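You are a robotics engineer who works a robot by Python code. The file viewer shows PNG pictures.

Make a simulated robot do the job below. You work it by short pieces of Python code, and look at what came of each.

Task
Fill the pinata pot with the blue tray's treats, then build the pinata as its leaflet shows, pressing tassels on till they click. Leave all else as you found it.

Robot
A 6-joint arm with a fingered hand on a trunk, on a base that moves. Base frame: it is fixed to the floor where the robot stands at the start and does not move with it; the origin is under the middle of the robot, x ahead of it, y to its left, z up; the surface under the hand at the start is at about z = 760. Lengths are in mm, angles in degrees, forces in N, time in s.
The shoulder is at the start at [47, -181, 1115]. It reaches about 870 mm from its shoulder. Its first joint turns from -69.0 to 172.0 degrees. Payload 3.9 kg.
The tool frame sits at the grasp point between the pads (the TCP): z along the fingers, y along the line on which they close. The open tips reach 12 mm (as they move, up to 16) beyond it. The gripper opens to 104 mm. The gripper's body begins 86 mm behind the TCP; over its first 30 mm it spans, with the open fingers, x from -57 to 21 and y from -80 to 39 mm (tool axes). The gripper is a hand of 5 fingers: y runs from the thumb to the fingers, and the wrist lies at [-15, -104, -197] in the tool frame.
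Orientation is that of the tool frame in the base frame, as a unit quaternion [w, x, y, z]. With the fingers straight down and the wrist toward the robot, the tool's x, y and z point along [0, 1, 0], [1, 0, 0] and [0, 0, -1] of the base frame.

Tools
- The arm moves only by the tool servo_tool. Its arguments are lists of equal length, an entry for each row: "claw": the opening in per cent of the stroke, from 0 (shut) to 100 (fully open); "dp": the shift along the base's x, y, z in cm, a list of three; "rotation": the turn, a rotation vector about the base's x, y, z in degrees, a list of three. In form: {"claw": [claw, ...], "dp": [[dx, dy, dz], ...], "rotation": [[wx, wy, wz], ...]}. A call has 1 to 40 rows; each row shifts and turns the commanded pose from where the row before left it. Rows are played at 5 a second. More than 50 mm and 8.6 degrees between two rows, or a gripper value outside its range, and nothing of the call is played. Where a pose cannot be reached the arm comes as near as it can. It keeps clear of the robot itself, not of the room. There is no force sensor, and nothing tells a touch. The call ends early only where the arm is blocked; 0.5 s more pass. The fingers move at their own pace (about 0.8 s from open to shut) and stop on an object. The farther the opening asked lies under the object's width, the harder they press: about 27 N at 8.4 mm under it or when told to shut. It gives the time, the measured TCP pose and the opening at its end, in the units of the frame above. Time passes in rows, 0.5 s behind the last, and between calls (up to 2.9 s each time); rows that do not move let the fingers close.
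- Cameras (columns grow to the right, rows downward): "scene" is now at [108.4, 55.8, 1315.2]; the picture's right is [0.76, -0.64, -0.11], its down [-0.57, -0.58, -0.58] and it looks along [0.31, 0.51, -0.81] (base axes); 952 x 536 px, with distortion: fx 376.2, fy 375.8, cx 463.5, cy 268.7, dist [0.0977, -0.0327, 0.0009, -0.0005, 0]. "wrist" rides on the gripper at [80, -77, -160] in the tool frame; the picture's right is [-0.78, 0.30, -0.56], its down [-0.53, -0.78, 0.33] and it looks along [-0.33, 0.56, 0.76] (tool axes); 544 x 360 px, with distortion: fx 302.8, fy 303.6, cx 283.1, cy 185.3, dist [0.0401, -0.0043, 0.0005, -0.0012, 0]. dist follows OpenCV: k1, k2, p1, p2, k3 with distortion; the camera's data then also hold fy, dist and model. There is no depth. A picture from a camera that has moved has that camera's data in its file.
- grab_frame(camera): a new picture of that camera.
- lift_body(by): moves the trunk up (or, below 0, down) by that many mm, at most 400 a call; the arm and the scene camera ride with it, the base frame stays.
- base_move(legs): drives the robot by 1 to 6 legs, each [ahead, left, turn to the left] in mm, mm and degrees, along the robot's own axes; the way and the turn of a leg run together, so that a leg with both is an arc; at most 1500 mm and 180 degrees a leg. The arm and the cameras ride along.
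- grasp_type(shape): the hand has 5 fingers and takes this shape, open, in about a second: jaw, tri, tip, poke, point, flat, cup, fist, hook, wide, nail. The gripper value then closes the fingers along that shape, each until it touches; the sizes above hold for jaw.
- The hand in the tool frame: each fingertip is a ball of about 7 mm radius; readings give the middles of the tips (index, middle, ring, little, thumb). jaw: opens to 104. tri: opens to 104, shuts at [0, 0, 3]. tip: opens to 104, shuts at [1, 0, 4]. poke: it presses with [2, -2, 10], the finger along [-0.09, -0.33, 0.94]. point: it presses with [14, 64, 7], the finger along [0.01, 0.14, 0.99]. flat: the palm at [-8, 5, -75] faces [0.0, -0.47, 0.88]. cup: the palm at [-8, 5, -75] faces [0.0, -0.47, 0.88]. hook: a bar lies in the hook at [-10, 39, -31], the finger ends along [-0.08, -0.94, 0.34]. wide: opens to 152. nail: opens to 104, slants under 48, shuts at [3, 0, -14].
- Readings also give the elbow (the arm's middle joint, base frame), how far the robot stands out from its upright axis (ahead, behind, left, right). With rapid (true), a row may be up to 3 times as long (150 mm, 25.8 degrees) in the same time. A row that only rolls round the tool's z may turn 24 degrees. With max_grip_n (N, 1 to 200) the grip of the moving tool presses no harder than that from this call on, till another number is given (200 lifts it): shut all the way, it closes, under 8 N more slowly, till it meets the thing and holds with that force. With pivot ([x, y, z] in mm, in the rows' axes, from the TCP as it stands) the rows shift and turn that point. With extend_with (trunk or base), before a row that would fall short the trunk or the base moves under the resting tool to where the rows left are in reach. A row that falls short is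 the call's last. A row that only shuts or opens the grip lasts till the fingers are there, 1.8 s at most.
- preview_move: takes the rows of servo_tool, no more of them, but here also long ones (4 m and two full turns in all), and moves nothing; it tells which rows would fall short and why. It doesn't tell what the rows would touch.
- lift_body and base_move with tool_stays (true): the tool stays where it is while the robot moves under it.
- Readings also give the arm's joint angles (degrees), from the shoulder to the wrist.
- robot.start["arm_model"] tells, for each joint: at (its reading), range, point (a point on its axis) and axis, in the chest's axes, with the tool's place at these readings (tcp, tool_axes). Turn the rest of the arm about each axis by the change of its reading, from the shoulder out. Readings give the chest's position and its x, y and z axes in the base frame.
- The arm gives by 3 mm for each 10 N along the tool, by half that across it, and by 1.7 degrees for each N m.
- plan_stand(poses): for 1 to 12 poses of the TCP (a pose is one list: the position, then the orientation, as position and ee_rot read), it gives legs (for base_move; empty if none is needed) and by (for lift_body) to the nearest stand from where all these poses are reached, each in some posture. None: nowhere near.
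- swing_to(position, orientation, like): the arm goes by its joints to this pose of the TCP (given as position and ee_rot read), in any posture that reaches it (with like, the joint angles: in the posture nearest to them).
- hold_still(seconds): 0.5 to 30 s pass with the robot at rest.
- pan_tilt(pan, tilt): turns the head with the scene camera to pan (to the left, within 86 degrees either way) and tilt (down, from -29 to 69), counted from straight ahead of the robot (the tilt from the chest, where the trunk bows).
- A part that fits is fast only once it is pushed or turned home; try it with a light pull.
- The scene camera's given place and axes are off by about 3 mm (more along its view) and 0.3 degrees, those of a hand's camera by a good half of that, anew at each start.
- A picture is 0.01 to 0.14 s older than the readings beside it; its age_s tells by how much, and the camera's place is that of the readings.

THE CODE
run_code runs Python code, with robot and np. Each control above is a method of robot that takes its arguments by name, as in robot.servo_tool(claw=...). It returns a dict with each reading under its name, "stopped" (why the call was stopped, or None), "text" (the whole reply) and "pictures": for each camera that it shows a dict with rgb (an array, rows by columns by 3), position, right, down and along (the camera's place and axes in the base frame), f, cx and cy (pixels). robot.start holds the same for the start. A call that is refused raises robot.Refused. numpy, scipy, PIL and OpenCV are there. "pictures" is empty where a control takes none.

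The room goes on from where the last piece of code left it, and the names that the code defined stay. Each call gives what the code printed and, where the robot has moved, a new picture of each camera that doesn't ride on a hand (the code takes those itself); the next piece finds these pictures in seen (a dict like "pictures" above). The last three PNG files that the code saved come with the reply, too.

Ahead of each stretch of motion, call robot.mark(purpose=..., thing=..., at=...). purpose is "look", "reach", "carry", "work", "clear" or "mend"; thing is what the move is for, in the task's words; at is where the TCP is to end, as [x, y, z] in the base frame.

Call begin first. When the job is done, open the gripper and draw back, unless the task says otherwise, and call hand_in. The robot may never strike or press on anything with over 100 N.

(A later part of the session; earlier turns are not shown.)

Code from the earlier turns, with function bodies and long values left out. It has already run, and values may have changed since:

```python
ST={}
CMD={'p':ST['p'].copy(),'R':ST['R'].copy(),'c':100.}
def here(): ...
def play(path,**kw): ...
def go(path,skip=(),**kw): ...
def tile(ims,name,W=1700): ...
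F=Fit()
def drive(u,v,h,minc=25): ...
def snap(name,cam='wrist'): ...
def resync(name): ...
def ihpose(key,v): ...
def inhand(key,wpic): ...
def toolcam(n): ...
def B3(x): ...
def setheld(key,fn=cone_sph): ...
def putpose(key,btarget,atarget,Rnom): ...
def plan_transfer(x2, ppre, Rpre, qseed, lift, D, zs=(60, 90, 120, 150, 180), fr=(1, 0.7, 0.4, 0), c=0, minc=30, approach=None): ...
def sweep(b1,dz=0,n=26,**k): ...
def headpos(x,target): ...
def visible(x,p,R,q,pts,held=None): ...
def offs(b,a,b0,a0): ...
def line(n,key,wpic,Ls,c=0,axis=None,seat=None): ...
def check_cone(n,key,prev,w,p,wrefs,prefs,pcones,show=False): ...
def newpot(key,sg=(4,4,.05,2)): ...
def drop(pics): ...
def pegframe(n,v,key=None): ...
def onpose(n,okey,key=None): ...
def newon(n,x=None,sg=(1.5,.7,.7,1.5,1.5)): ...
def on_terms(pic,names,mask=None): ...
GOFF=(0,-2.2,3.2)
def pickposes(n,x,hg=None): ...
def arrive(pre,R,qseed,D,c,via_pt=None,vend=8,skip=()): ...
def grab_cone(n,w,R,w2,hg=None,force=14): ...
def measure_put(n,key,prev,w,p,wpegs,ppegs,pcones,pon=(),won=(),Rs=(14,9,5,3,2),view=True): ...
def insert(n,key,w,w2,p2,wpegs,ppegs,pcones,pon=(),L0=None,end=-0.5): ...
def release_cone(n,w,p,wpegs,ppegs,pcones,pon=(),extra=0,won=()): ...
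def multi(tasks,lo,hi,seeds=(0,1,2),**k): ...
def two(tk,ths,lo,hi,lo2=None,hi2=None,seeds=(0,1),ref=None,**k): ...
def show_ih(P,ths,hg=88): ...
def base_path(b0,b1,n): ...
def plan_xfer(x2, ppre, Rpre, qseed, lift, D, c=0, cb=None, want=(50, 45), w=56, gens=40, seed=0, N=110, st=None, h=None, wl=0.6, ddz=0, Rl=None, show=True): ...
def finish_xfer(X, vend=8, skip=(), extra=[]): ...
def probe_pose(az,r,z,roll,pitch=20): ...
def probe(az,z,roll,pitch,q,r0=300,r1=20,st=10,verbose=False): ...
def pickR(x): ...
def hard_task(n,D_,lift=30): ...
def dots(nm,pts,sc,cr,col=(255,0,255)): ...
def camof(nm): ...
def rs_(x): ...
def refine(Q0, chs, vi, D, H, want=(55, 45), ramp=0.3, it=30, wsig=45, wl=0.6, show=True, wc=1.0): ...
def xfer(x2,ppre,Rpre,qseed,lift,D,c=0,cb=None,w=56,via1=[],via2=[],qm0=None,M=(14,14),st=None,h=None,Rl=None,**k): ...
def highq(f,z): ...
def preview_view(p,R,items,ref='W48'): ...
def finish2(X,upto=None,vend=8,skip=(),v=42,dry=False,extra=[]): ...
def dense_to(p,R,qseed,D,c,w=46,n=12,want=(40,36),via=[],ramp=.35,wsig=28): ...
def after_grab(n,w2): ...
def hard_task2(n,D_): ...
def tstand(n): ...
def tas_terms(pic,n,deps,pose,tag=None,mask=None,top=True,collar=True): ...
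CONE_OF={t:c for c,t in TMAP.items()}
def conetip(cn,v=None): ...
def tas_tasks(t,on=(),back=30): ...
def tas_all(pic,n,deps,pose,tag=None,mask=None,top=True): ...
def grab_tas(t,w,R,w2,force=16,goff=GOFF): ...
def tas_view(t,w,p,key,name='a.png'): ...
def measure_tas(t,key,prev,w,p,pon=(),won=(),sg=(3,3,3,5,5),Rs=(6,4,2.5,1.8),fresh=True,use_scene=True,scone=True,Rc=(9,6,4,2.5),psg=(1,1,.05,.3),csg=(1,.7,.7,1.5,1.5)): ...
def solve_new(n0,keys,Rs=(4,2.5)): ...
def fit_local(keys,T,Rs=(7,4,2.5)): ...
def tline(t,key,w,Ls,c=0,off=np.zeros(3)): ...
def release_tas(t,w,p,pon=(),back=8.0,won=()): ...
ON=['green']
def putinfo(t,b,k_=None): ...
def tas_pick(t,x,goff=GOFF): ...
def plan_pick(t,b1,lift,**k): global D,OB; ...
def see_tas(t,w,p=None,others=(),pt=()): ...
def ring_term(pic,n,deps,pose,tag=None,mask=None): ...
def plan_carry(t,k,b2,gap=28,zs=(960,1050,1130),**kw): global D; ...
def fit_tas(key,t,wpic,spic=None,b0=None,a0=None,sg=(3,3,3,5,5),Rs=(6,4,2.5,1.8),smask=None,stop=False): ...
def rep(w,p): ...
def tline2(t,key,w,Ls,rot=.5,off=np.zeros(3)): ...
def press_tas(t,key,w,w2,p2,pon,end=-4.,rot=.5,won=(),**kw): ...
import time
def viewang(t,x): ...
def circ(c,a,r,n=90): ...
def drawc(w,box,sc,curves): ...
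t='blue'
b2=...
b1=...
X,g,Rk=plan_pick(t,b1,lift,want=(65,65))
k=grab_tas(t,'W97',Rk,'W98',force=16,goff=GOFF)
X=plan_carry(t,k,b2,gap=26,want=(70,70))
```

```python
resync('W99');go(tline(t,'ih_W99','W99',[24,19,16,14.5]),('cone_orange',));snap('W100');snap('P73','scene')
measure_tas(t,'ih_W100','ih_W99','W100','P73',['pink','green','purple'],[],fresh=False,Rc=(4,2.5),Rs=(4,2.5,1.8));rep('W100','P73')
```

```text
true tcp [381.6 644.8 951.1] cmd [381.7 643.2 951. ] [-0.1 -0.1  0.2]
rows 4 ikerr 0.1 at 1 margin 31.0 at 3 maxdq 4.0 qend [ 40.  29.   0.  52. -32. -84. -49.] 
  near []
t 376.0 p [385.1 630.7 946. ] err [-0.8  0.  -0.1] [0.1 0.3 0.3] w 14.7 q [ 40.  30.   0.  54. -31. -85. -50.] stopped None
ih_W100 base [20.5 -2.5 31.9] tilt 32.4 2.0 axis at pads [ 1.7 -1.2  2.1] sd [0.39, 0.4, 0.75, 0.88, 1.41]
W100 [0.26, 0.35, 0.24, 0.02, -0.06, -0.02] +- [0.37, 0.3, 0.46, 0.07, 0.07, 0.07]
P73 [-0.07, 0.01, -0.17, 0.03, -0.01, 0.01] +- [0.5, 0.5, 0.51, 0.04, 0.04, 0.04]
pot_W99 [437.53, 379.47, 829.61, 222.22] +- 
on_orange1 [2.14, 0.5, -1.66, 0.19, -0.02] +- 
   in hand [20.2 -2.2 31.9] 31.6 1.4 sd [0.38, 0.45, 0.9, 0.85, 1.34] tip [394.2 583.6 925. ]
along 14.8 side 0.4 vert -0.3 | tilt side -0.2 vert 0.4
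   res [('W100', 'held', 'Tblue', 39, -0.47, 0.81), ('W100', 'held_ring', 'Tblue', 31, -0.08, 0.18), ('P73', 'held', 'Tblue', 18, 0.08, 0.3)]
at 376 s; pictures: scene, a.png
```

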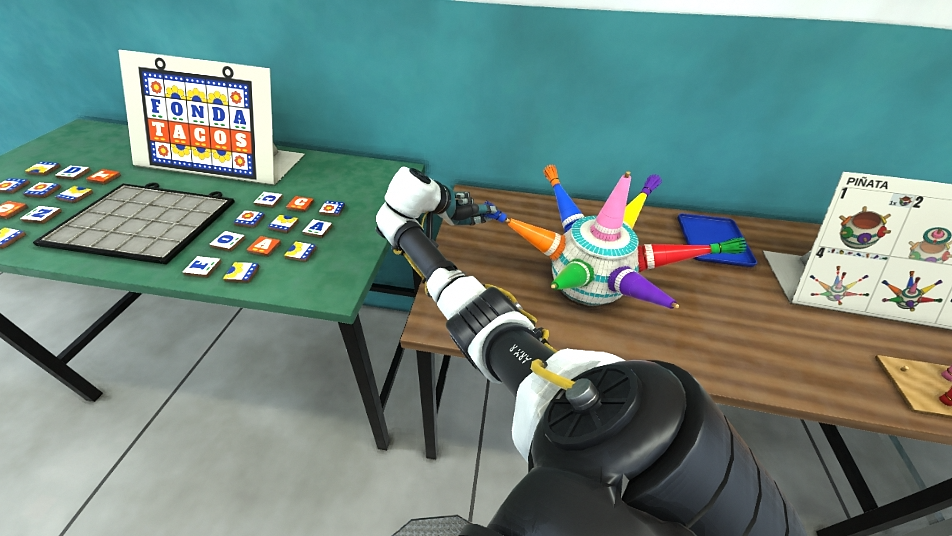

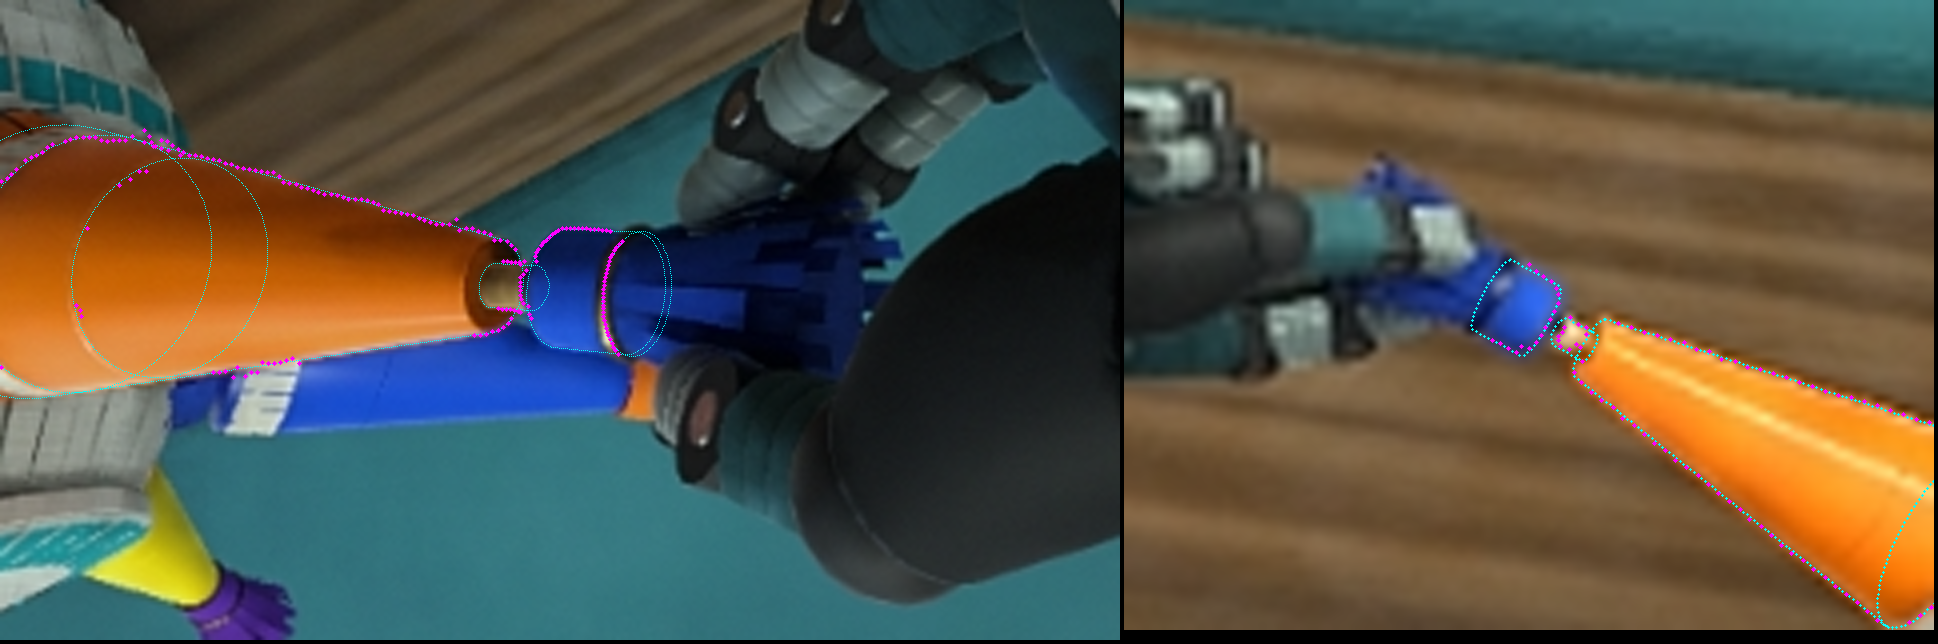

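```python
press_tas(t,'ih_W100','W100','W101','P74',['pink','green','purple'],end=-4.5,rot=.3)
```

```text
true tcp [385.5 630.9 946.4] cmd [385.9 630.7 946.1] [0.1 0.2 0.3]
rows 8 ikerr 0.0 at 0 margin 31.0 at 7 maxdq 1.0 qend [ 36.  31.   0.  56. -29. -84. -49.] 
  near []
t 377.7 p [387.3 617.4 939.6] err [-1.6  3.8  1.1] [ 0.2 -0.1 -0.3] w 14.9 q [ 37.  31.   0.  57. -29. -85. -49.] stopped None
[[7.8, 12.1, 3.7], [-9.7, 14.5, 3.2], [-24.9, -3.7, -65.6], [-37.4, -5.3, -71.7], [0.1, -16.9, 3.5]] err along 4.1
ih_W101 base [18.4 -1.6 31.7] tilt 31.1 2.1 axis at pads [ 0.8 -0.3  2.7] sd [0.34, 0.35, 0.75, 0.79, 1.27]
W101 [-0.12, 0.16, -0.05, 0.02, 0.01, 0.01] +- [0.45, 0.42, 0.51, 0.08, 0.08, 0.09]
P74 [0.0, -0.01, 0.0, 0.02, -0.02, -0.01] +- [0.51, 0.5, 0.53, 0.04, 0.04, 0.07]
pot_W101 [437.58, 379.69, 829.6, 222.27] +- [0.52, 0.42, 0.05, 0.14]
on_orange2 [2.01, 0.58, -1.83, 1.14, -0.06] +- [0.61, 0.54, 0.45, 0.5, 0.15]
   in hand [18.4 -1.6 31.7] 31.2 2.1 sd [0.38, 0.43, 0.97, 0.79, 1.29] tip [396.1 584.2 924.7]
along 0.6 side -1.4 vert 0.1 | tilt side -0.8 vert -0.4
   res [('W101', 'held', 'Tblue', 44, -0.06, 0.31), ('W101', 'held_ring', 'Tblue', 31, -0.03, 0.11), ('P74', 'held', 'Tblue', 18, 0.06, 0.19)]
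at 378 s; pictures: scene, a.png
```

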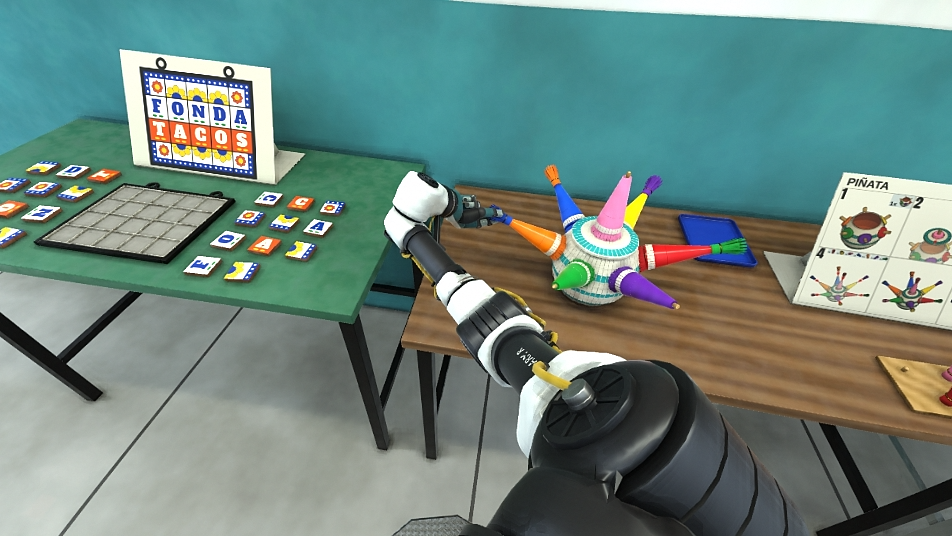

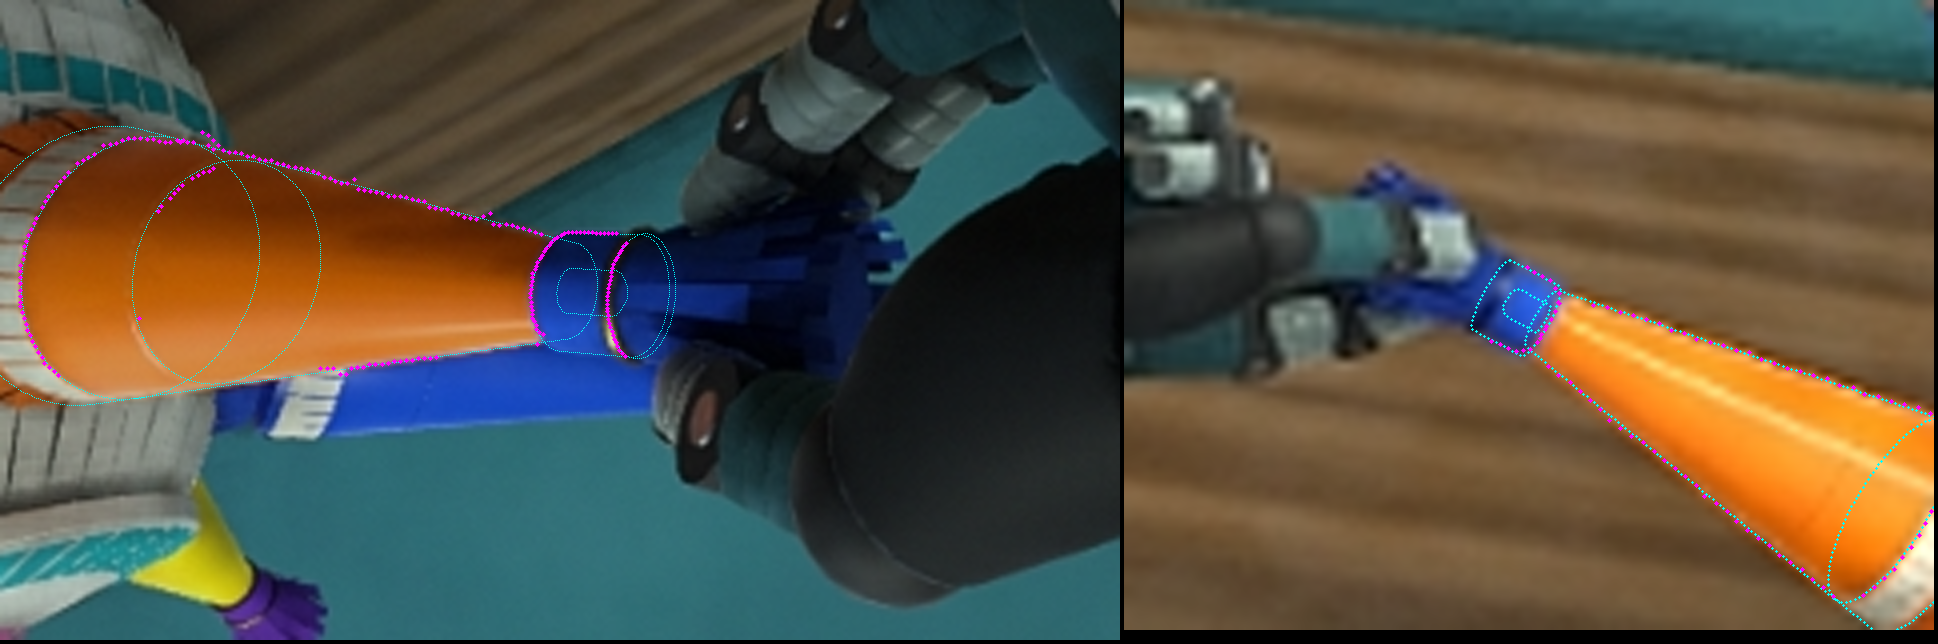

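```python
h=here();s0,a=conetip('orange')
play([(h[0]+a*5,h[1],0),(h[0]+a*9.5,h[1],0)]);snap('W102');snap('P75','scene');print('err along',((ST['p']-CMD['p'])@a).round(1))
measure_tas(t,'ih_W102','ih_W101','W102','P75',['pink','green','purple'],[],Rc=(7,5,4,2.5),csg=(5,.7,.7,1.5,1.5),psg=(.3,.3,.05,.1));rep('W102','P75')
```

```text
t 378.6 p [385.4 620.2 941.7] err [-1.8 -1.9 -0.8] [ 0.1 -0.1 -0.7] w 14.7 q [ 38.  30.   0.  55. -30. -85. -49.] stopped None
err along -1.7
ih_W102 base [16.5 -2.8 32.2] tilt 30.7 1.6 axis at pads [-0.6 -1.9  3.5] sd [0.34, 0.35, 0.75, 0.77, 1.26]
W102 [-0.1, -0.69, -0.01, -0.08, 0.01, -0.04] +- [0.44, 0.42, 0.5, 0.08, 0.08, 0.09]
P75 [-0.02, -0.06, -0.1, -0.0, -0.02, -0.03] +- [0.51, 0.5, 0.52, 0.04, 0.04, 0.06]
pot_W102 [437.68, 379.68, 829.61, 222.31] +- [0.27, 0.24, 0.05, 0.08]
on_orange3 [6.02, 0.52, -1.18, 0.51, 0.42] +- [0.7, 0.53, 0.43, 0.5, 0.16]
   in hand [16.4 -2.7 32.4] 30.7 1.6 sd [0.37, 0.43, 0.96, 0.78, 1.28] tip [394.1 586.7 927.9]
along 0.7 side -0.4 vert -0.2 | tilt side -0.4 vert -0.6
   res [('W102', 'held', 'Tblue', 44, 0.01, 0.25), ('W102', 'held_ring', 'Tblue', 31, -0.04, 0.09), ('P75', 'held', 'Tblue', 18, 0.11, 0.28)]
at 379 s; pictures: scene, a.png
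```

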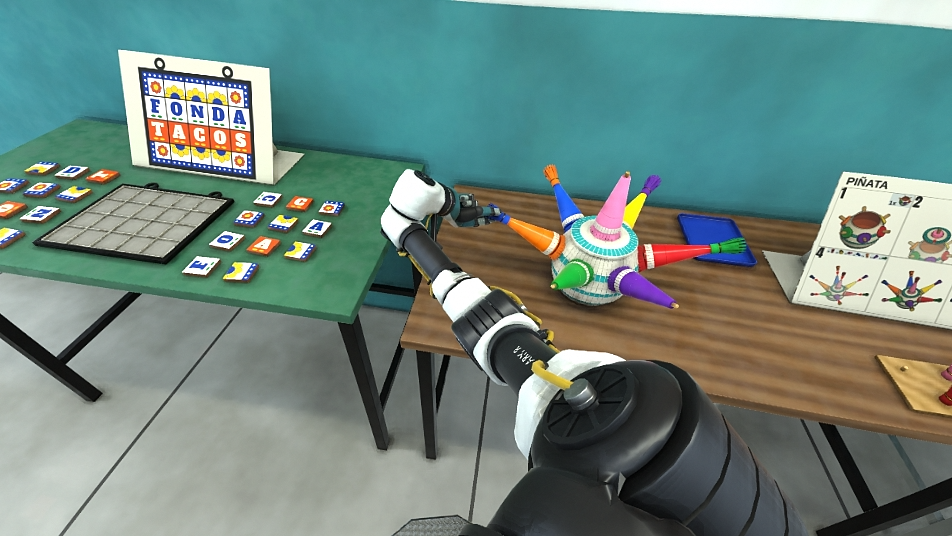

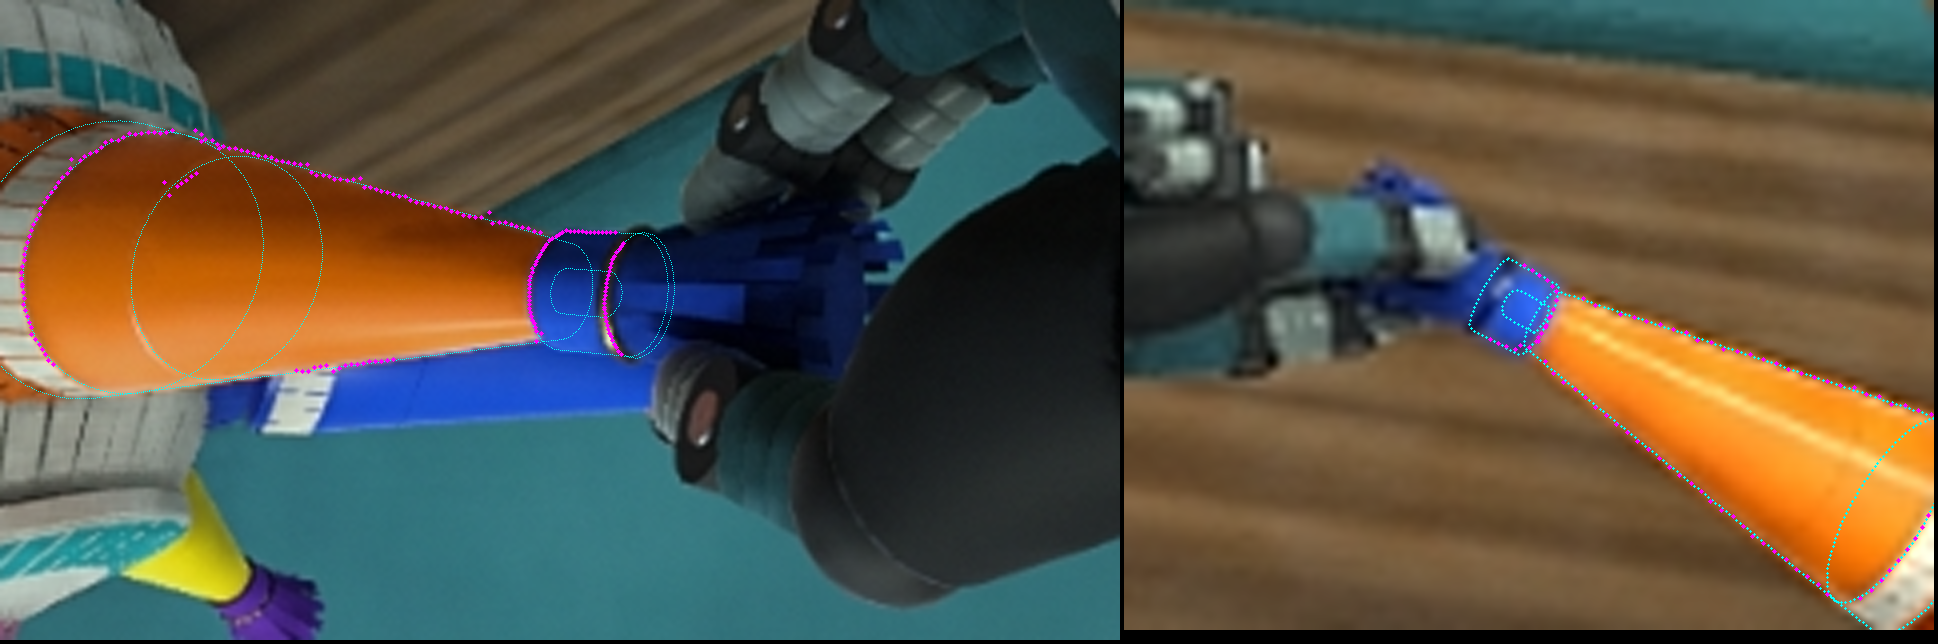

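```python
release_tas(t,'W103','P76',['pink','green','purple'],back=8.5);ON.append(t)
t='pink';tk=tas_tasks(t,ON,back=30);t0=time.time();PUT={}
for th in (30,38):
    print('==',th);b=multi([tk[1]],[-700,-300,50,110,th,0,-180],[24,800,115,110,th,0,180],seeds=(0,1),ref=(np.array([-400,-200,72,110.]),ST['q']),wq=0.0,wd=0.006,pen=lambda x:0.25*max(0,32-viewang(t,x)));putinfo(t,b);PUT[th]=b
print(time.time()-t0)
```

```text
t 379.4 p [386.3 616.6 939.9] err [-2.5  2.1  1. ] [ 0.2 -0.  -0.4] w 14.7 q [ 37.  31.   0.  57. -29. -85. -49.] stopped None
err along 2.7
t 381.0 p [387.  613.  938.2] err [-1.8 -1.5 -0.7] [-0.   0.1 -0.6] w 50.3 q [ 36.  31.   0.  57. -29. -85. -49.] stopped None
on_orange4 [2.3, 0.75, -0.87, -0.09, -1.3] +- 
pot_W103 [437.81, 379.62, 829.61, 222.33] +- 
tassel on tip: along 0.5 side 1.2 vert -0.3 | tilt side -0.8 vert 0.0
== 30
  alts [([-378, -140, 107, 110, 30, 0, -38], np.float64(29.1))]
x [-375.0, -147.0, 106.0, 110.0, 30.0, 0.0, -36.0] score 29.1
     q [34, 32, 0, 49, -26, -57, -61] margin,arm,hand (35.0, 90.0, 29.0)
     q [36, 29, 0, 51, -28, -60, -62] margin,arm,hand (35.0, 90.0, 53.0)
   vis [59, 28, 20, 11] pan -57 tilt 33 dist 947 angle between views 34
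== 38
  alts [([-409, -133, 105, 110, 38, 0, -39], np.float64(29.1))]
x [-381.0, -159.0, 106.0, 110.0, 38.0, 0.0, -33.0] score 29.2
     q [31, 33, 0, 50, -26, -51, -66] margin,arm,hand (36.0, 90.0, 29.0)
     q [33, 31, 0, 52, -28, -54, -67] margin,arm,hand (37.0, 90.0, 52.0)
   vis [60, 29, 21, 12] pan -56 tilt 32 dist 957 angle between views 32
29.869022369384766
at 381 s; pictures: scene, a.png
```

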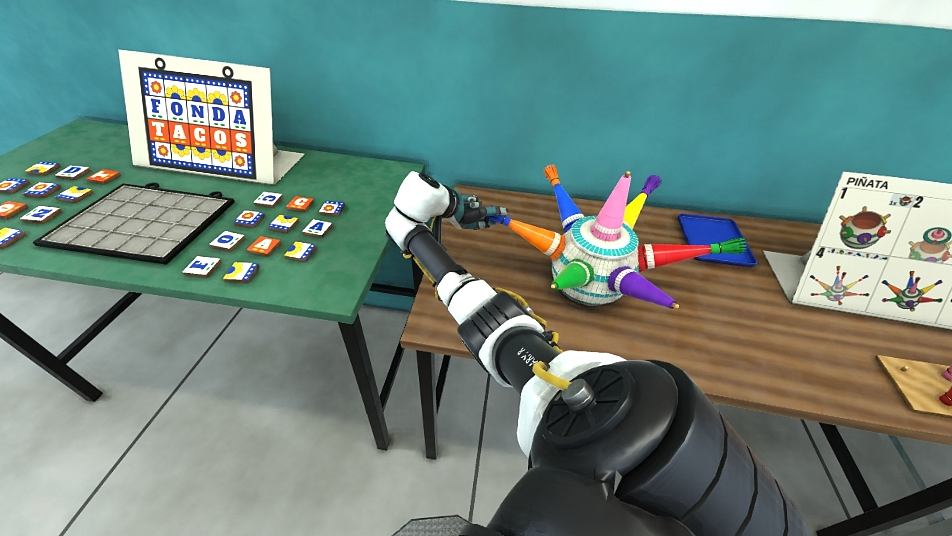

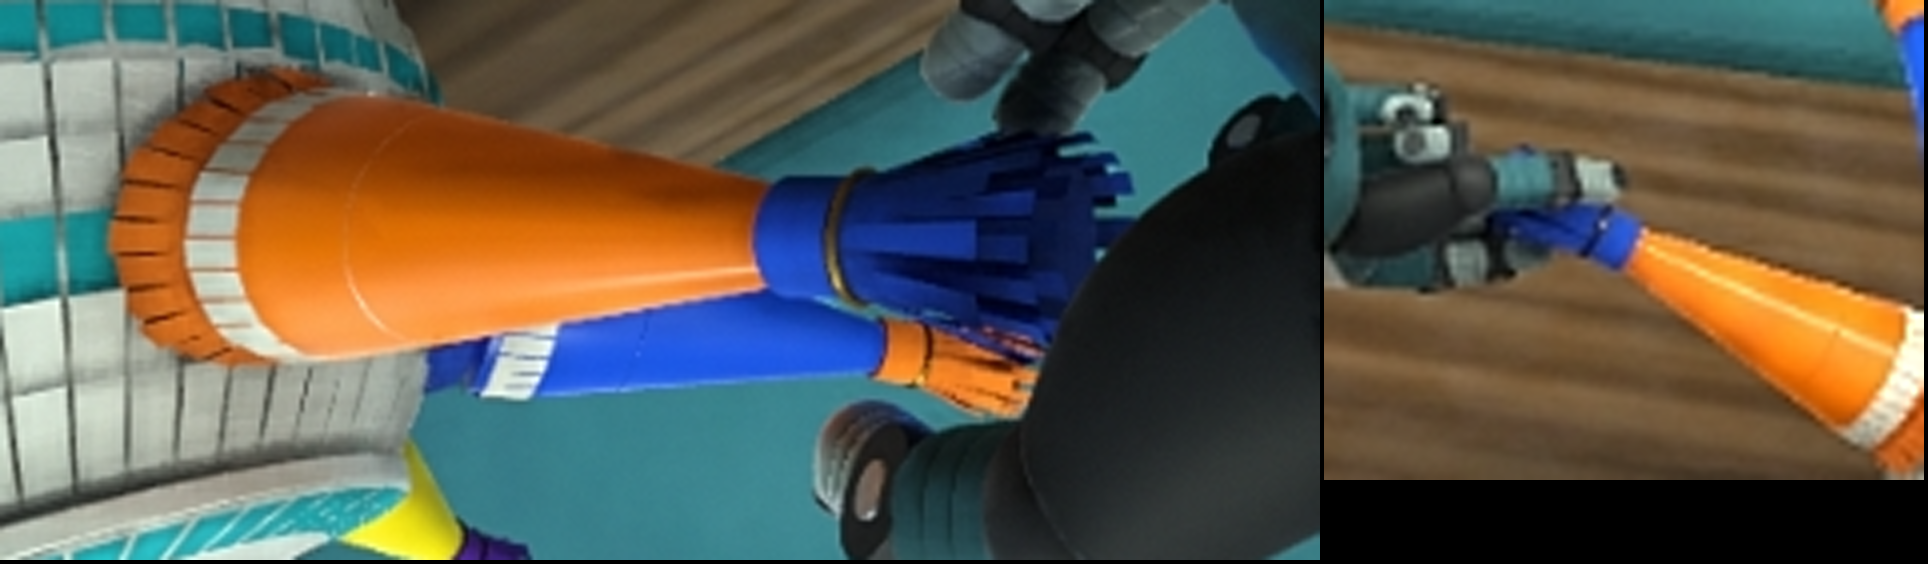

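```python
t0=time.time();b2=PUT[30];th=30;C1={}
for nm,L,H in (('A',[-500,-1100,55,110,th,-60,0],[24,0,115,110,th,70,0]),('B',[-500,-1100,55,110,th,70,0],[24,0,115,110,th,180,0])):
    print(nm);C1[nm]=multi([tk[0]],L,H,seeds=(0,1),ref=(b2[0][:4],b2[2][1][0]),wq=0.04,wd=0.008)
print(time.time()-t0)
```

```text
A
  alts [([-441, -243, 55, 110, 30, 51, 0], np.float64(25.5))]
x [-443.0, -202.0, 55.0, 110.0, 30.0, 50.0, 0.0] score 25.6
     q [27, 42, 0, 43, 26, -37, -29] margin,arm,hand (28.0, 90.0, 23.0)
     q [23, 48, 0, 58, 28, -48, -23] margin,arm,hand (40.0, 90.0, 63.0)
B
  alts [([-414, -393, 57, 110, 30, 70, 0], np.float64(25.0))]
x [-418.0, -330.0, 55.0, 110.0, 30.0, 70.0, 0.0] score 25.2
     q [24, 37, 0, 58, 32, -44, -44] margin,arm,hand (36.0, 90.0, 29.0)
     q [23, 41, 0, 70, 33, -53, -38] margin,arm,hand (45.0, 90.0, 59.0)
21.82684350013733
at 381 s; pictures: none, as the robot has not moved
```

```python
t0=time.time();th=34
b2=multi([tk[1]],[-700,-300,70,110,th,0,-120],[24,800,90,110,th,0,60],seeds=(0,1),ref=(np.array([-400,-300,76,110.]),ST['q']),wq=0.0,wd=0.005,pen=lambda x:0.25*max(0,32-viewang(t,x)));putinfo(t,b2)
for nm,L,H in (('A',[-500,-1100,72,110,th,-60,0],[24,0,95,110,th,50,0]),('B',[-500,-1100,72,110,th,50,0],[24,0,95,110,th,180,0])):
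    print(nm);C1[nm]=multi([tk[0]],L,H,seeds=(0,1),ref=(b2[0][:4],b2[2][1][0]),wq=0.04,wd=0.008)
print(time.time()-t0)
```

```text
alts [([-472, -2, 90, 110, 34, 0, -40], np.float64(28.5))]
x [-483.0, -16.0, 90.0, 110.0, 34.0, 0.0, -36.0] score 28.6
     q [34, 30, 0, 50, -22, -43, -75] margin,arm,hand (35.0, 90.0, 29.0)
     q [33, 28, 0, 55, -23, -48, -75] margin,arm,hand (34.0, 90.0, 52.0)
   vis [48, 22, 15, 8] pan -52 tilt 32 dist 968 angle between views 32
A
  alts [([-478, -385, 74, 110, 34, 50, 0], np.float64(20.6))]
x [-482.0, -348.0, 72.0, 110.0, 34.0, 50.0, 0.0] score 20.7
     q [21, 47, 0, 39, 12, -34, -6] margin,arm,hand (25.0, 90.0, 20.0)
     q [13, 55, 0, 56, 19, -46, -1] margin,arm,hand (35.0, 90.0, 63.0)
B
  alts [([-466, -414, 72, 110, 34, 60, 0], np.float64(24.2))]
x [-474.0, -397.0, 72.0, 110.0, 34.0, 57.0, 0.0] score 24.3
     q [21, 44, 0, 44, 14, -35, -12] margin,arm,hand (27.0, 90.0, 23.0)
     q [16, 52, 0, 59, 19, -47, -8] margin,arm,hand (39.0, 90.0, 62.0)
30.823999881744385
at 381 s; pictures: none, as the robot has not moved
```

```python
b1=C1['B'];lift=-ST['R'][:,2]*40;print(lift)
X,g,Rk=plan_pick(t,b1,lift,want=(65,68))
```

```text
[-25.1  30.6   5.6]
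cost 1053 len 1251 direct 956 margin 17.0 sig 76.0
  arm  [90, 90, 90, 90, 90, 90, 90, 90, 90, 90, 90, 90, 90, 90, 90, 90, 90, 90, 90, 90, 90, 90, 90, 90, 90, 90, 90, 90, 90, 90, 90, 90, 90, 90, 90, 90, 90, 90, 90, 90]
  hand [15, 21, 29, 36, 43, 48, 54, 61, 68, 75, 82, 89, 97, 105, 64, 67, 100, 78, 73, 75, 68, 85, 111, 111, 111, 111, 111, 111, 111, 111, 111, 111, 109, 97, 83, 70, 58, 50, 40, 27]
  ql [ 40.  27.   0.  54. -33. -86. -49.] qm [ 41.  26.   0.  78. -24. -98. -42.] qp [ 18.  50.   0.  61.  16. -47.  -5.] 
  mid [ 309.9  690.1 1022. ] after [ 317.2 -217.1 1022. ]
rows 8 ikerr 0.0 at 7 margin 17.0 at 7 maxdq 7.0 qend [ 41.  26.   0.  78. -24. -98. -42.] 
  near [((1, 0), 'hand_tas_blue'), ((30, 0), 'hand_cone_orange')]
sweep ('tas_blue', 55) legs 230 max u -274
[[364, 645, 944], [351, 658, 961], [339, 668, 979], [327, 678, 997], [314, 687, 1016], [314, 551, 1022], [317, 341, 1022], [319, 132, 1022], [319, -77, 1022], [331, -222, 1008], [369, -237, 967], [405, -255, 928], [438, -276, 891], [465, -301, 856]]
at 381 s; pictures: none, as the robot has not moved
```

```python
go(X['p1']);assert ST['r']['stopped'] is None and np.linalg.norm(ST['p']-CMD['p'])<5
robot.mark(purpose='reach',thing='pink tassel',at=g.tolist());drive(*b1[0][:3],minc=35);finish2(X)
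see_tas(t,'W104',others=[]);snap('P77','scene');print(F.v['t_pink'],F.sd('t_pink'))
```

```text
rows 8 ikerr 0.0 at 7 margin 17.0 at 7 maxdq 7.0 qend [ 41.  26.   0.  78. -24. -98. -42.] 
  near [((1, 0), 'hand_tas_blue'), ((30, 0), 'hand_cone_orange')]
t 383.0 p [ 309.3  689.6 1021. ] err [-0.6 -0.5 -1. ] [ 0.1  0.1 -0.1] w 50.3 q [ 41.  26.   0.  79. -24. -99. -42.] stopped None
sweep ('tas_blue', 56) legs 230 max u -274
base [-376.9 -496.2   71.9] uv [-477.5 -400.4] p [ 313.6 -225.2 1021.2] stopped None t 388.5 out [554.0, 312.0, 296.0, 600.0]
rows 10 ikerr 0.0 at 4 margin 18.0 at 0 maxdq 9.0 qend [ 22.  49.   0.  58.  16. -46.  -7.] 
  near [((27, 9), 'hand_tas_pink'), ((44, 8), 'hand_tas_red')]
t 390.7 p [ 466.7 -301.9  855.2] err [ 1.6 -0.9 -0.4] [ 0.1  0.2 -0.1] w 50.3 q [ 20.  49.   0.  60.  16. -47.  -6.] stopped None
W104 [-0.43, -1.58, 0.17, -0.17, 0.04, -0.06] +- [0.35, 0.34, 0.53, 0.08, 0.08, 0.09]
t_pink [476.67, -311.18] +- [0.07, 0.08]
[ 476.7 -311.2] [0.1 0.1]
at 391 s; pictures: scene, a.png
```

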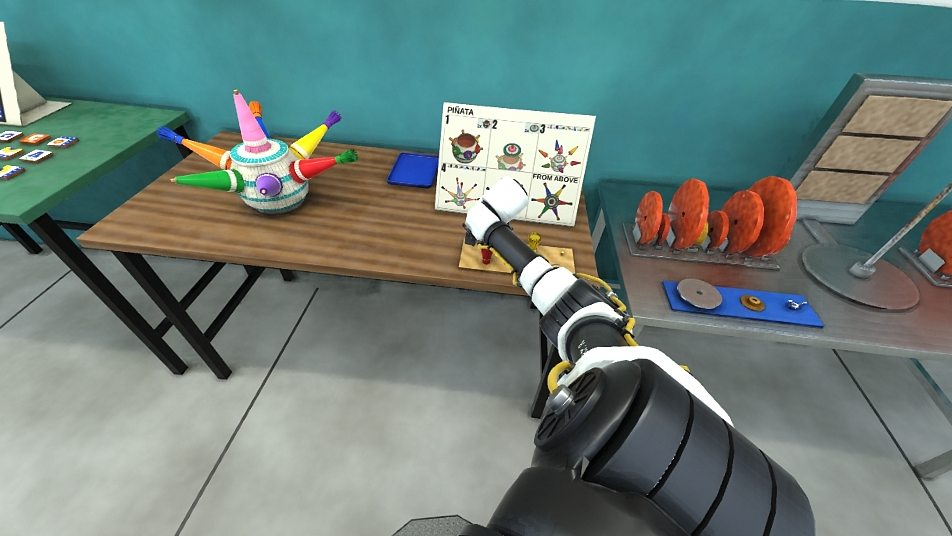

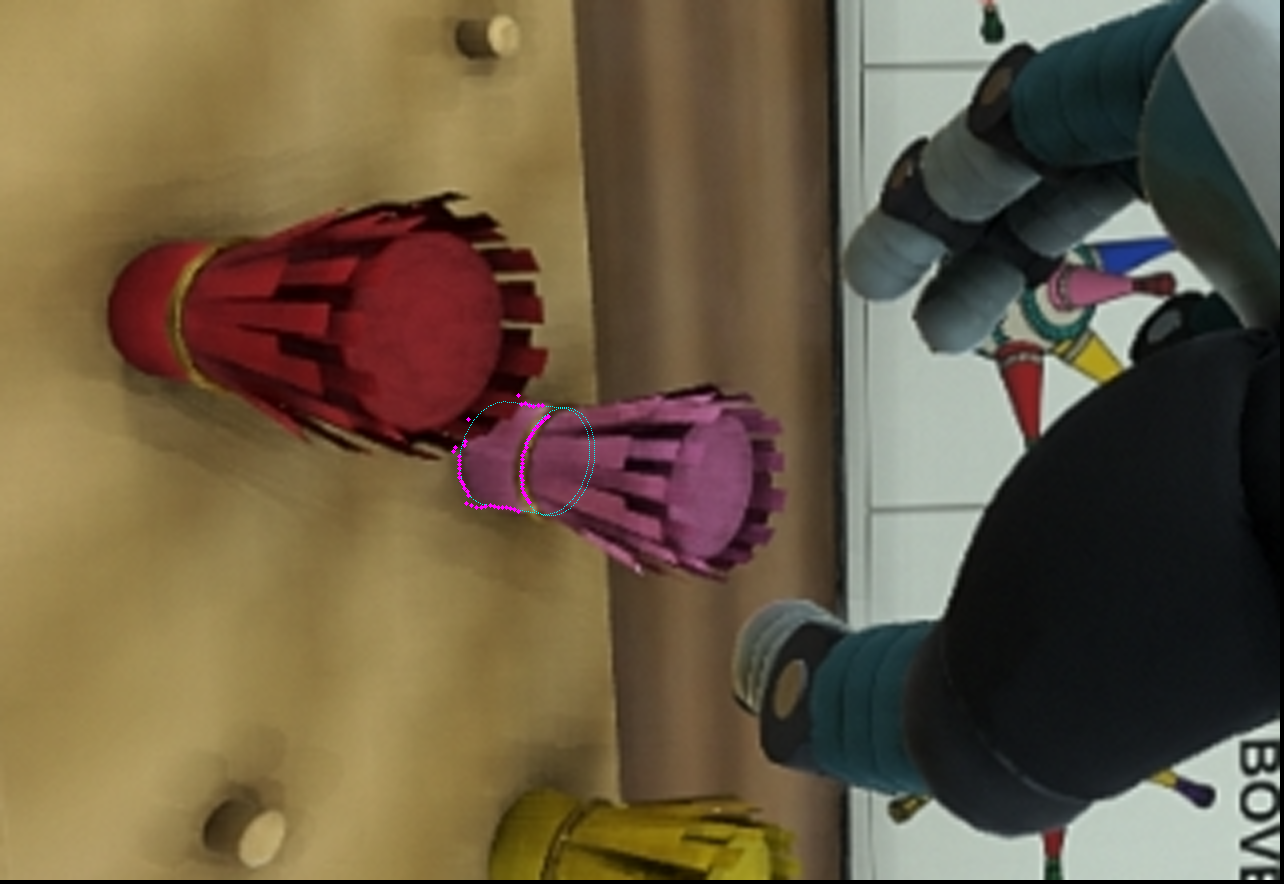

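```python
k=grab_tas(t,'W104',Rk,'W105',force=16,goff=GOFF)
X=plan_carry(t,k,b2,gap=26,want=(70,70))
```

```text
true tcp [ 466.5 -299.8  854.5] cmd [ 465.1 -301.   855.6] [0.2 0.3 0. ]
rows 6 ikerr 0.1 at 4 margin 29.0 at 4 maxdq 5.0 qend [ 28.  44.   0.  43.  13. -36. -12.] 
  near [((21, 5), 'hand_tas_red'), ((29, 5), 'hand_table'), ((37, 4), 'hand_tas_yellow')]
t 394.4 p [ 475.5 -309.3  806.8] err [-0.9 -0.9  1.1] [ 0.  -0.1 -0.1] w 17.4 q [ 25.  45.   0.  47.  13. -37. -10.] stopped None
[[9.1, 13.3, 4.3], [-9.1, 14.6, 3.7], [-24.8, -6.6, -61.1], [-35.8, -7.9, -68.4], [-0.4, -18.4, 3.0]]
ih_W105 base [20.2 -1.2 34.5] tilt 31.7 -0.3 axis at pads [ 0.7 -1.4  2.8] sd [0.78, 0.91, 2.6, 1.17, 1.42]
[ 477.  -311.7  766.9] [-2.2  1.  57.2] stood at [ 476.7 -311.2  767. ]
cost 912 len 987 direct 832 margin 34.0 sig 64.0
  arm  [90, 90, 90, 90, 90, 90, 90, 90, 90, 90, 90, 90, 90, 90, 90, 90, 90, 90, 90, 90, 90, 90, 90, 90, 90, 90, 90, 90, 90, 90, 90, 90, 90, 90, 90, 90, 90, 90, 90, 90]
  hand [29, 44, 52, 59, 68, 78, 89, 102, 108, 108, 108, 108, 108, 108, 108, 108, 108, 108, 106, 100, 76, 68, 68, 77, 87, 74, 61, 58, 54, 51, 49, 46, 44, 41, 37, 33, 28, 24, 18, 13]
  ql [ 25.  47.   0.  50.  15. -41. -11.] qm [ 44.  33.   0.  61. -14. -59. -60.] qp [ 40.  28.   0.  54. -23. -50. -75.] 
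  mid [ 440.2 -165.7 1025.4] after [ 206.2  444.9 1025.4]
rows 11 ikerr 0.0 at 10 margin 31.0 at 0 maxdq 7.0 qend [ 44.  33.   0.  61. -14. -59. -60.] 
  near [((9, 0), 'held_table'), ((26, 0), 'hand_tas_red'), ((32, 0), 'held_tas_red'), ((36, 0), 'hand_table'), ((41, 0), 'held_tas_yellow')]
sweep ('cone_green', 61) legs 441 max u -465
[[476, -308, 834], [482, -277, 885], [474, -243, 928], [461, -209, 969], [446, -176, 1011], [417, -67, 1025], [373, 78, 1025], [319, 219, 1025], [255, 356, 1025], [202, 448, 1021], [191, 455, 1008], [182, 461, 994], [179, 463, 974], [182, 461, 953]]
at 394 s; pictures: scene, a.png
```

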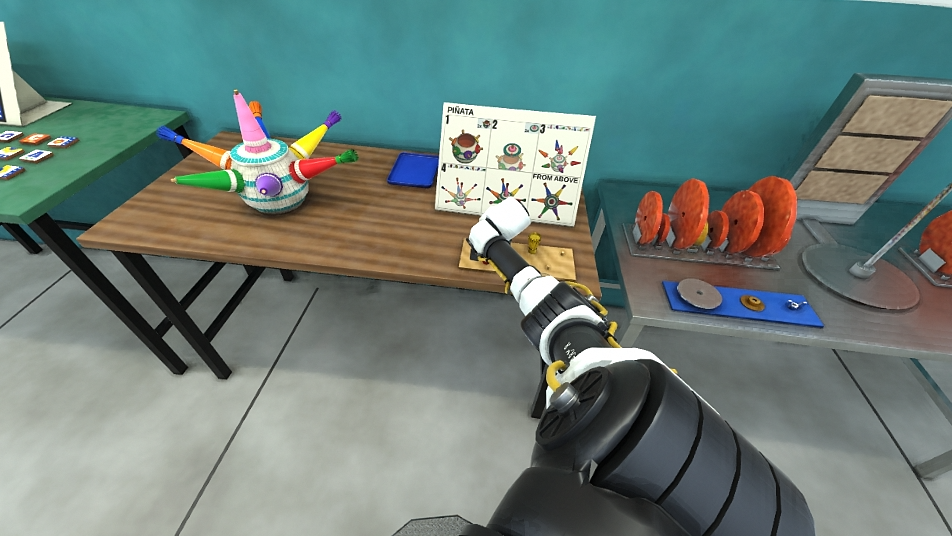

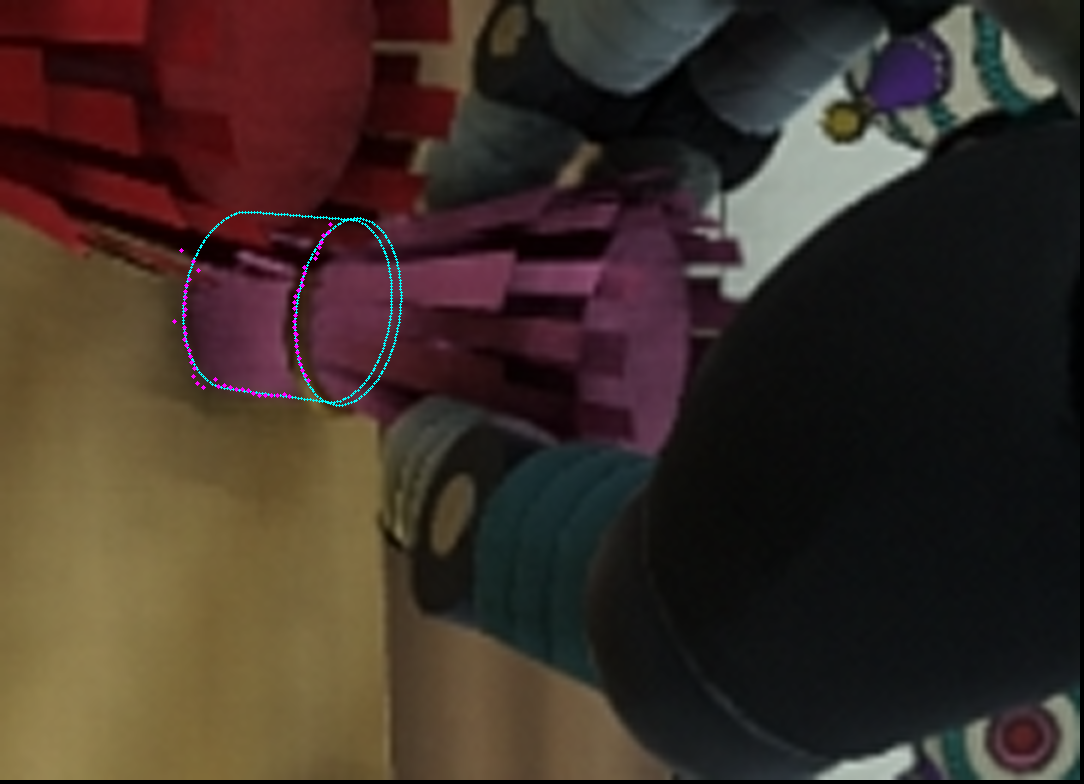

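```python
robot.mark(purpose='carry',thing='pink tassel',at=X['ppre'].tolist());r=go(X['p1']);assert ST['r']['stopped'] is None and np.linalg.norm(ST['p']-CMD['p'])<5
drive(*b2[0][:3],minc=40);finish2(X);snap('W106');snap('P78','scene');print(ST['r']['fingertips'])
measure_tas(t,'ih_W106',k,'W106','P78',['pink','orange','red'],[],Rc=(9,7,5,4,2.5));rep('W106','P78')
```

```text
rows 11 ikerr 0.0 at 10 margin 31.0 at 0 maxdq 7.0 qend [ 44.  33.   0.  61. -14. -59. -60.] 
  near [((9, 0), 'held_table'), ((26, 0), 'hand_tas_red'), ((32, 0), 'held_tas_red'), ((36, 0), 'hand_table'), ((41, 0), 'held_tas_yellow')]
t 397.1 p [ 439.6 -167.1 1026.8] err [-0.6 -1.4  1.4] [ 0.2 -0.3  0.2] w 15.7 q [ 43.  33.   0.  64. -14. -60. -60.] stopped None
sweep ('cone_green', 63) legs 441 max u -465
base [-467.3 -127.4   90.4] uv [-483.9  -20.7] p [ 204.7  440.9 1025.8] stopped None t 400.6 out [622.0, 320.0, 293.0, 690.0]
rows 7 ikerr 0.0 at 6 margin 33.0 at 6 maxdq 4.0 qend [ 40.  27.   0.  53. -23. -50. -75.] 
  near [((13, 6), 'held_cone_green'), ((42, 6), 'hand_cone_green')]
t 402.3 p [181.5 460.1 954.5] err [-0.3 -0.4  1.8] [0.2 0.1 0.2] w 15.8 q [ 40.  27.   0.  55. -22. -51. -76.] stopped None
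[[7.6, 11.9, 3.5], [-8.9, 14.4, 4.0], [-25.4, -4.7, -66.3], [-36.8, -5.9, -70.0], [0.9, -18.7, 2.9]]
ih_W106 base [15.5  1.  33.8] tilt 28.7 0.2 axis at pads [-1.   1.1  3.7] sd [0.35, 0.39, 0.94, 0.83, 1.15]
W106 [-0.12, 0.03, -0.16, 0.0, 0.01, -0.01] +- [0.44, 0.41, 0.51, 0.08, 0.08, 0.09]
P78 [-0.03, -0.03, 0.0, -0.0, -0.01, 0.03] +- [0.52, 0.52, 0.54, 0.03, 0.04, 0.07]
pot_W106 [437.86, 379.34, 829.61, 222.13] +- [0.63, 0.49, 0.05, 0.16]
on_green1 [1.48, 0.96, -0.24, 0.53, -0.36] +- [0.73, 0.55, 0.37, 0.36, 0.12]
   in hand [15.6  1.  33.7] 28.7 0.1 sd [0.41, 0.46, 1.15, 0.83, 1.16] tip [240.8 445.  925.4]
along 30.7 side 0.2 vert 2.7 | tilt side -3.5 vert -1.5
   res [('W106', 'held', 'Tpink', 59, -0.15, 0.28), ('W106', 'held_ring', 'Tpink', 27, 0.01, 0.12), ('P78', 'held', 'Tpink', 18, -0.11, 0.15)]
at 402 s; pictures: scene, a.png
```

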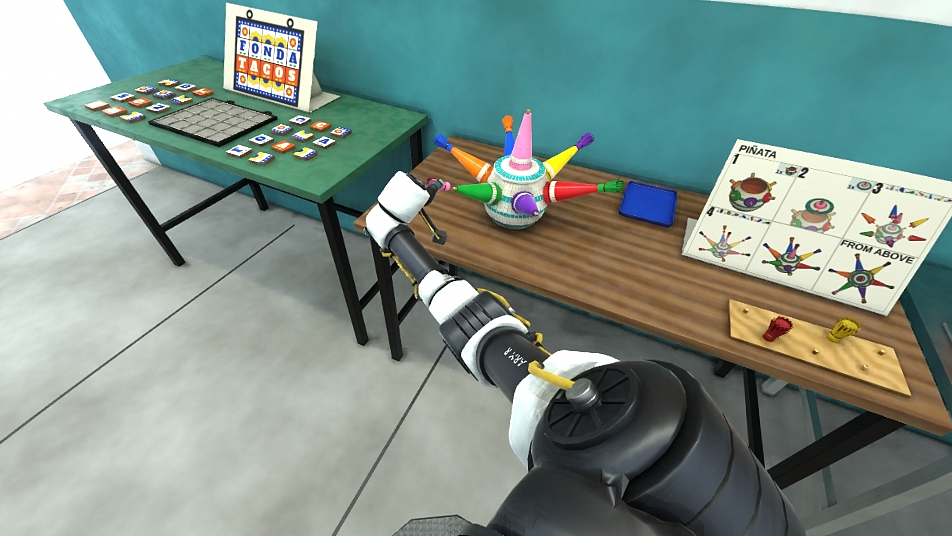

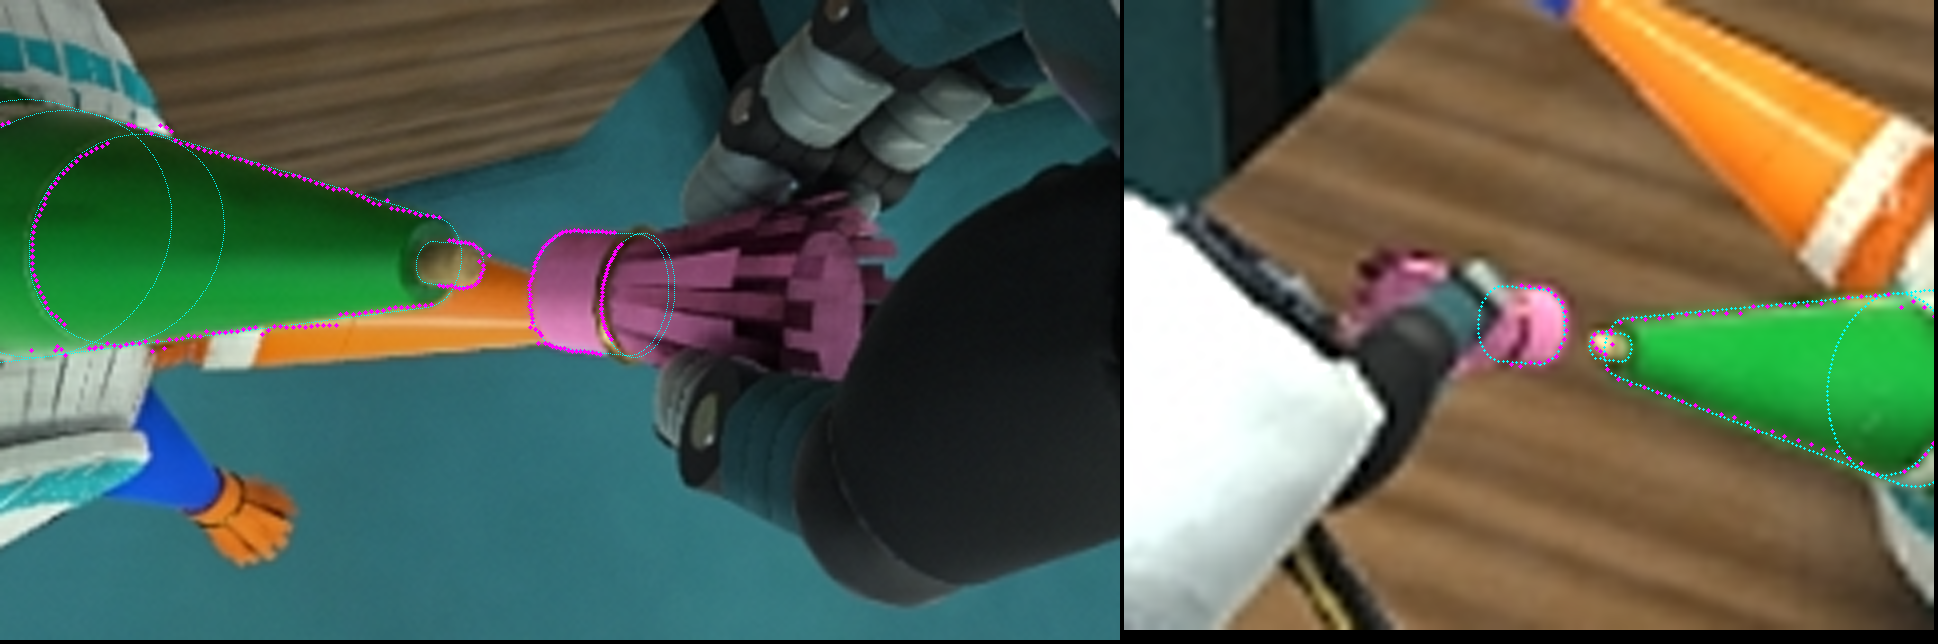

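```python
from scipy.optimize import least_squares
def padfit(key,w,p,ypad=None,sy=.5,apply=False):
    T=[t_ for t_ in F.T if key in t_['deps'] and t_['E'] is not None]
    def res(x):
        v=dict(F.v);v[key]=x[:5];out=[]
        for i,t_ in enumerate(T):
            r=F.res(t_,v)-x[5+i];out+=[r/(t_['sig']*np.sqrt(max(2.,len(r)/25))),[x[5+i]/.25]]
        b,a=ihpose(key,v);pp=b+a*((np.array([0,0,3.2])-b)@a)
        if ypad is not None: out.append([(pp[1]-ypad)/sy])
        out.append((x[:5]-F.m[key])/np.array([5,5,5,6,6]));return np.concatenate(out)
    s=least_squares(res,np.r_[F.v[key],np.zeros(len(T))],loss='soft_l1',f_scale=1.5);v=dict(F.v);v[key]=s.x[:5];b,a=ihpose(key,v)
    print('ypad',ypad,'cost',round(2*s.cost,1),'base',b,'tilt',np.degrees(np.arctan2(-a[0],-a[2])).round(1),np.degrees(np.arcsin(a[1])).round(1),'pads',b+a*((np.array([0,0,3.2])-b)@a),'bias',s.x[5:].round(2).tolist(),'\n    ',offs(*inhand(key,w)(v),*conetip(CONE_OF[t])))
    if apply: F.v[key]=s.x[:5].copy()
for y in (None,-1,-2.4): padfit('ih_W106','W106','P78',y)
```

```text
ypad None cost 11.6 base [15.5  1.  33.9] tilt 28.7 0.2 pads [-1.   1.1  3.7] bias [-0.14, 0.02, -0.08] 
     along 30.6 side 0.4 vert 2.7 | tilt side -3.5 vert -1.5
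ypad -1 cost 18.3 base [15.7  0.7 32.8] tilt 28.0 -0.7 pads [-0.   0.3  3.2] bias [-0.12, 0.13, -0.09] 
     along 31.4 side -0.4 vert 2.5 | tilt side -4.6 vert -1.2
ypad -2.4 cost 26.1 base [15.7  0.7 32.7] tilt 28.0 -0.8 pads [0.1 0.2 3.2] bias [-0.11, 0.15, -0.09] 
     along 31.5 side -0.5 vert 2.5 | tilt side -4.7 vert -1.2
at 402 s; pictures: none, as the robot has not moved
```

```python
box=(212,212,276,264);ims=[]
for w,ik in (('W106','ih_W106'),('W99','ih_W99'),('W92','ih_W92'),('W101','ih_W101')):
    tb,ta=inhand(ik,w)(F.v)
    ims.append(drawc(w,box,15,[(circ(tb,ta,9.9),(0,255,0)),(circ(tb+ta*15.1,ta,10.4),(0,255,255))]))
tile(ims,'a.png',2000)
```

```text
at 402 s; pictures: a.png
```

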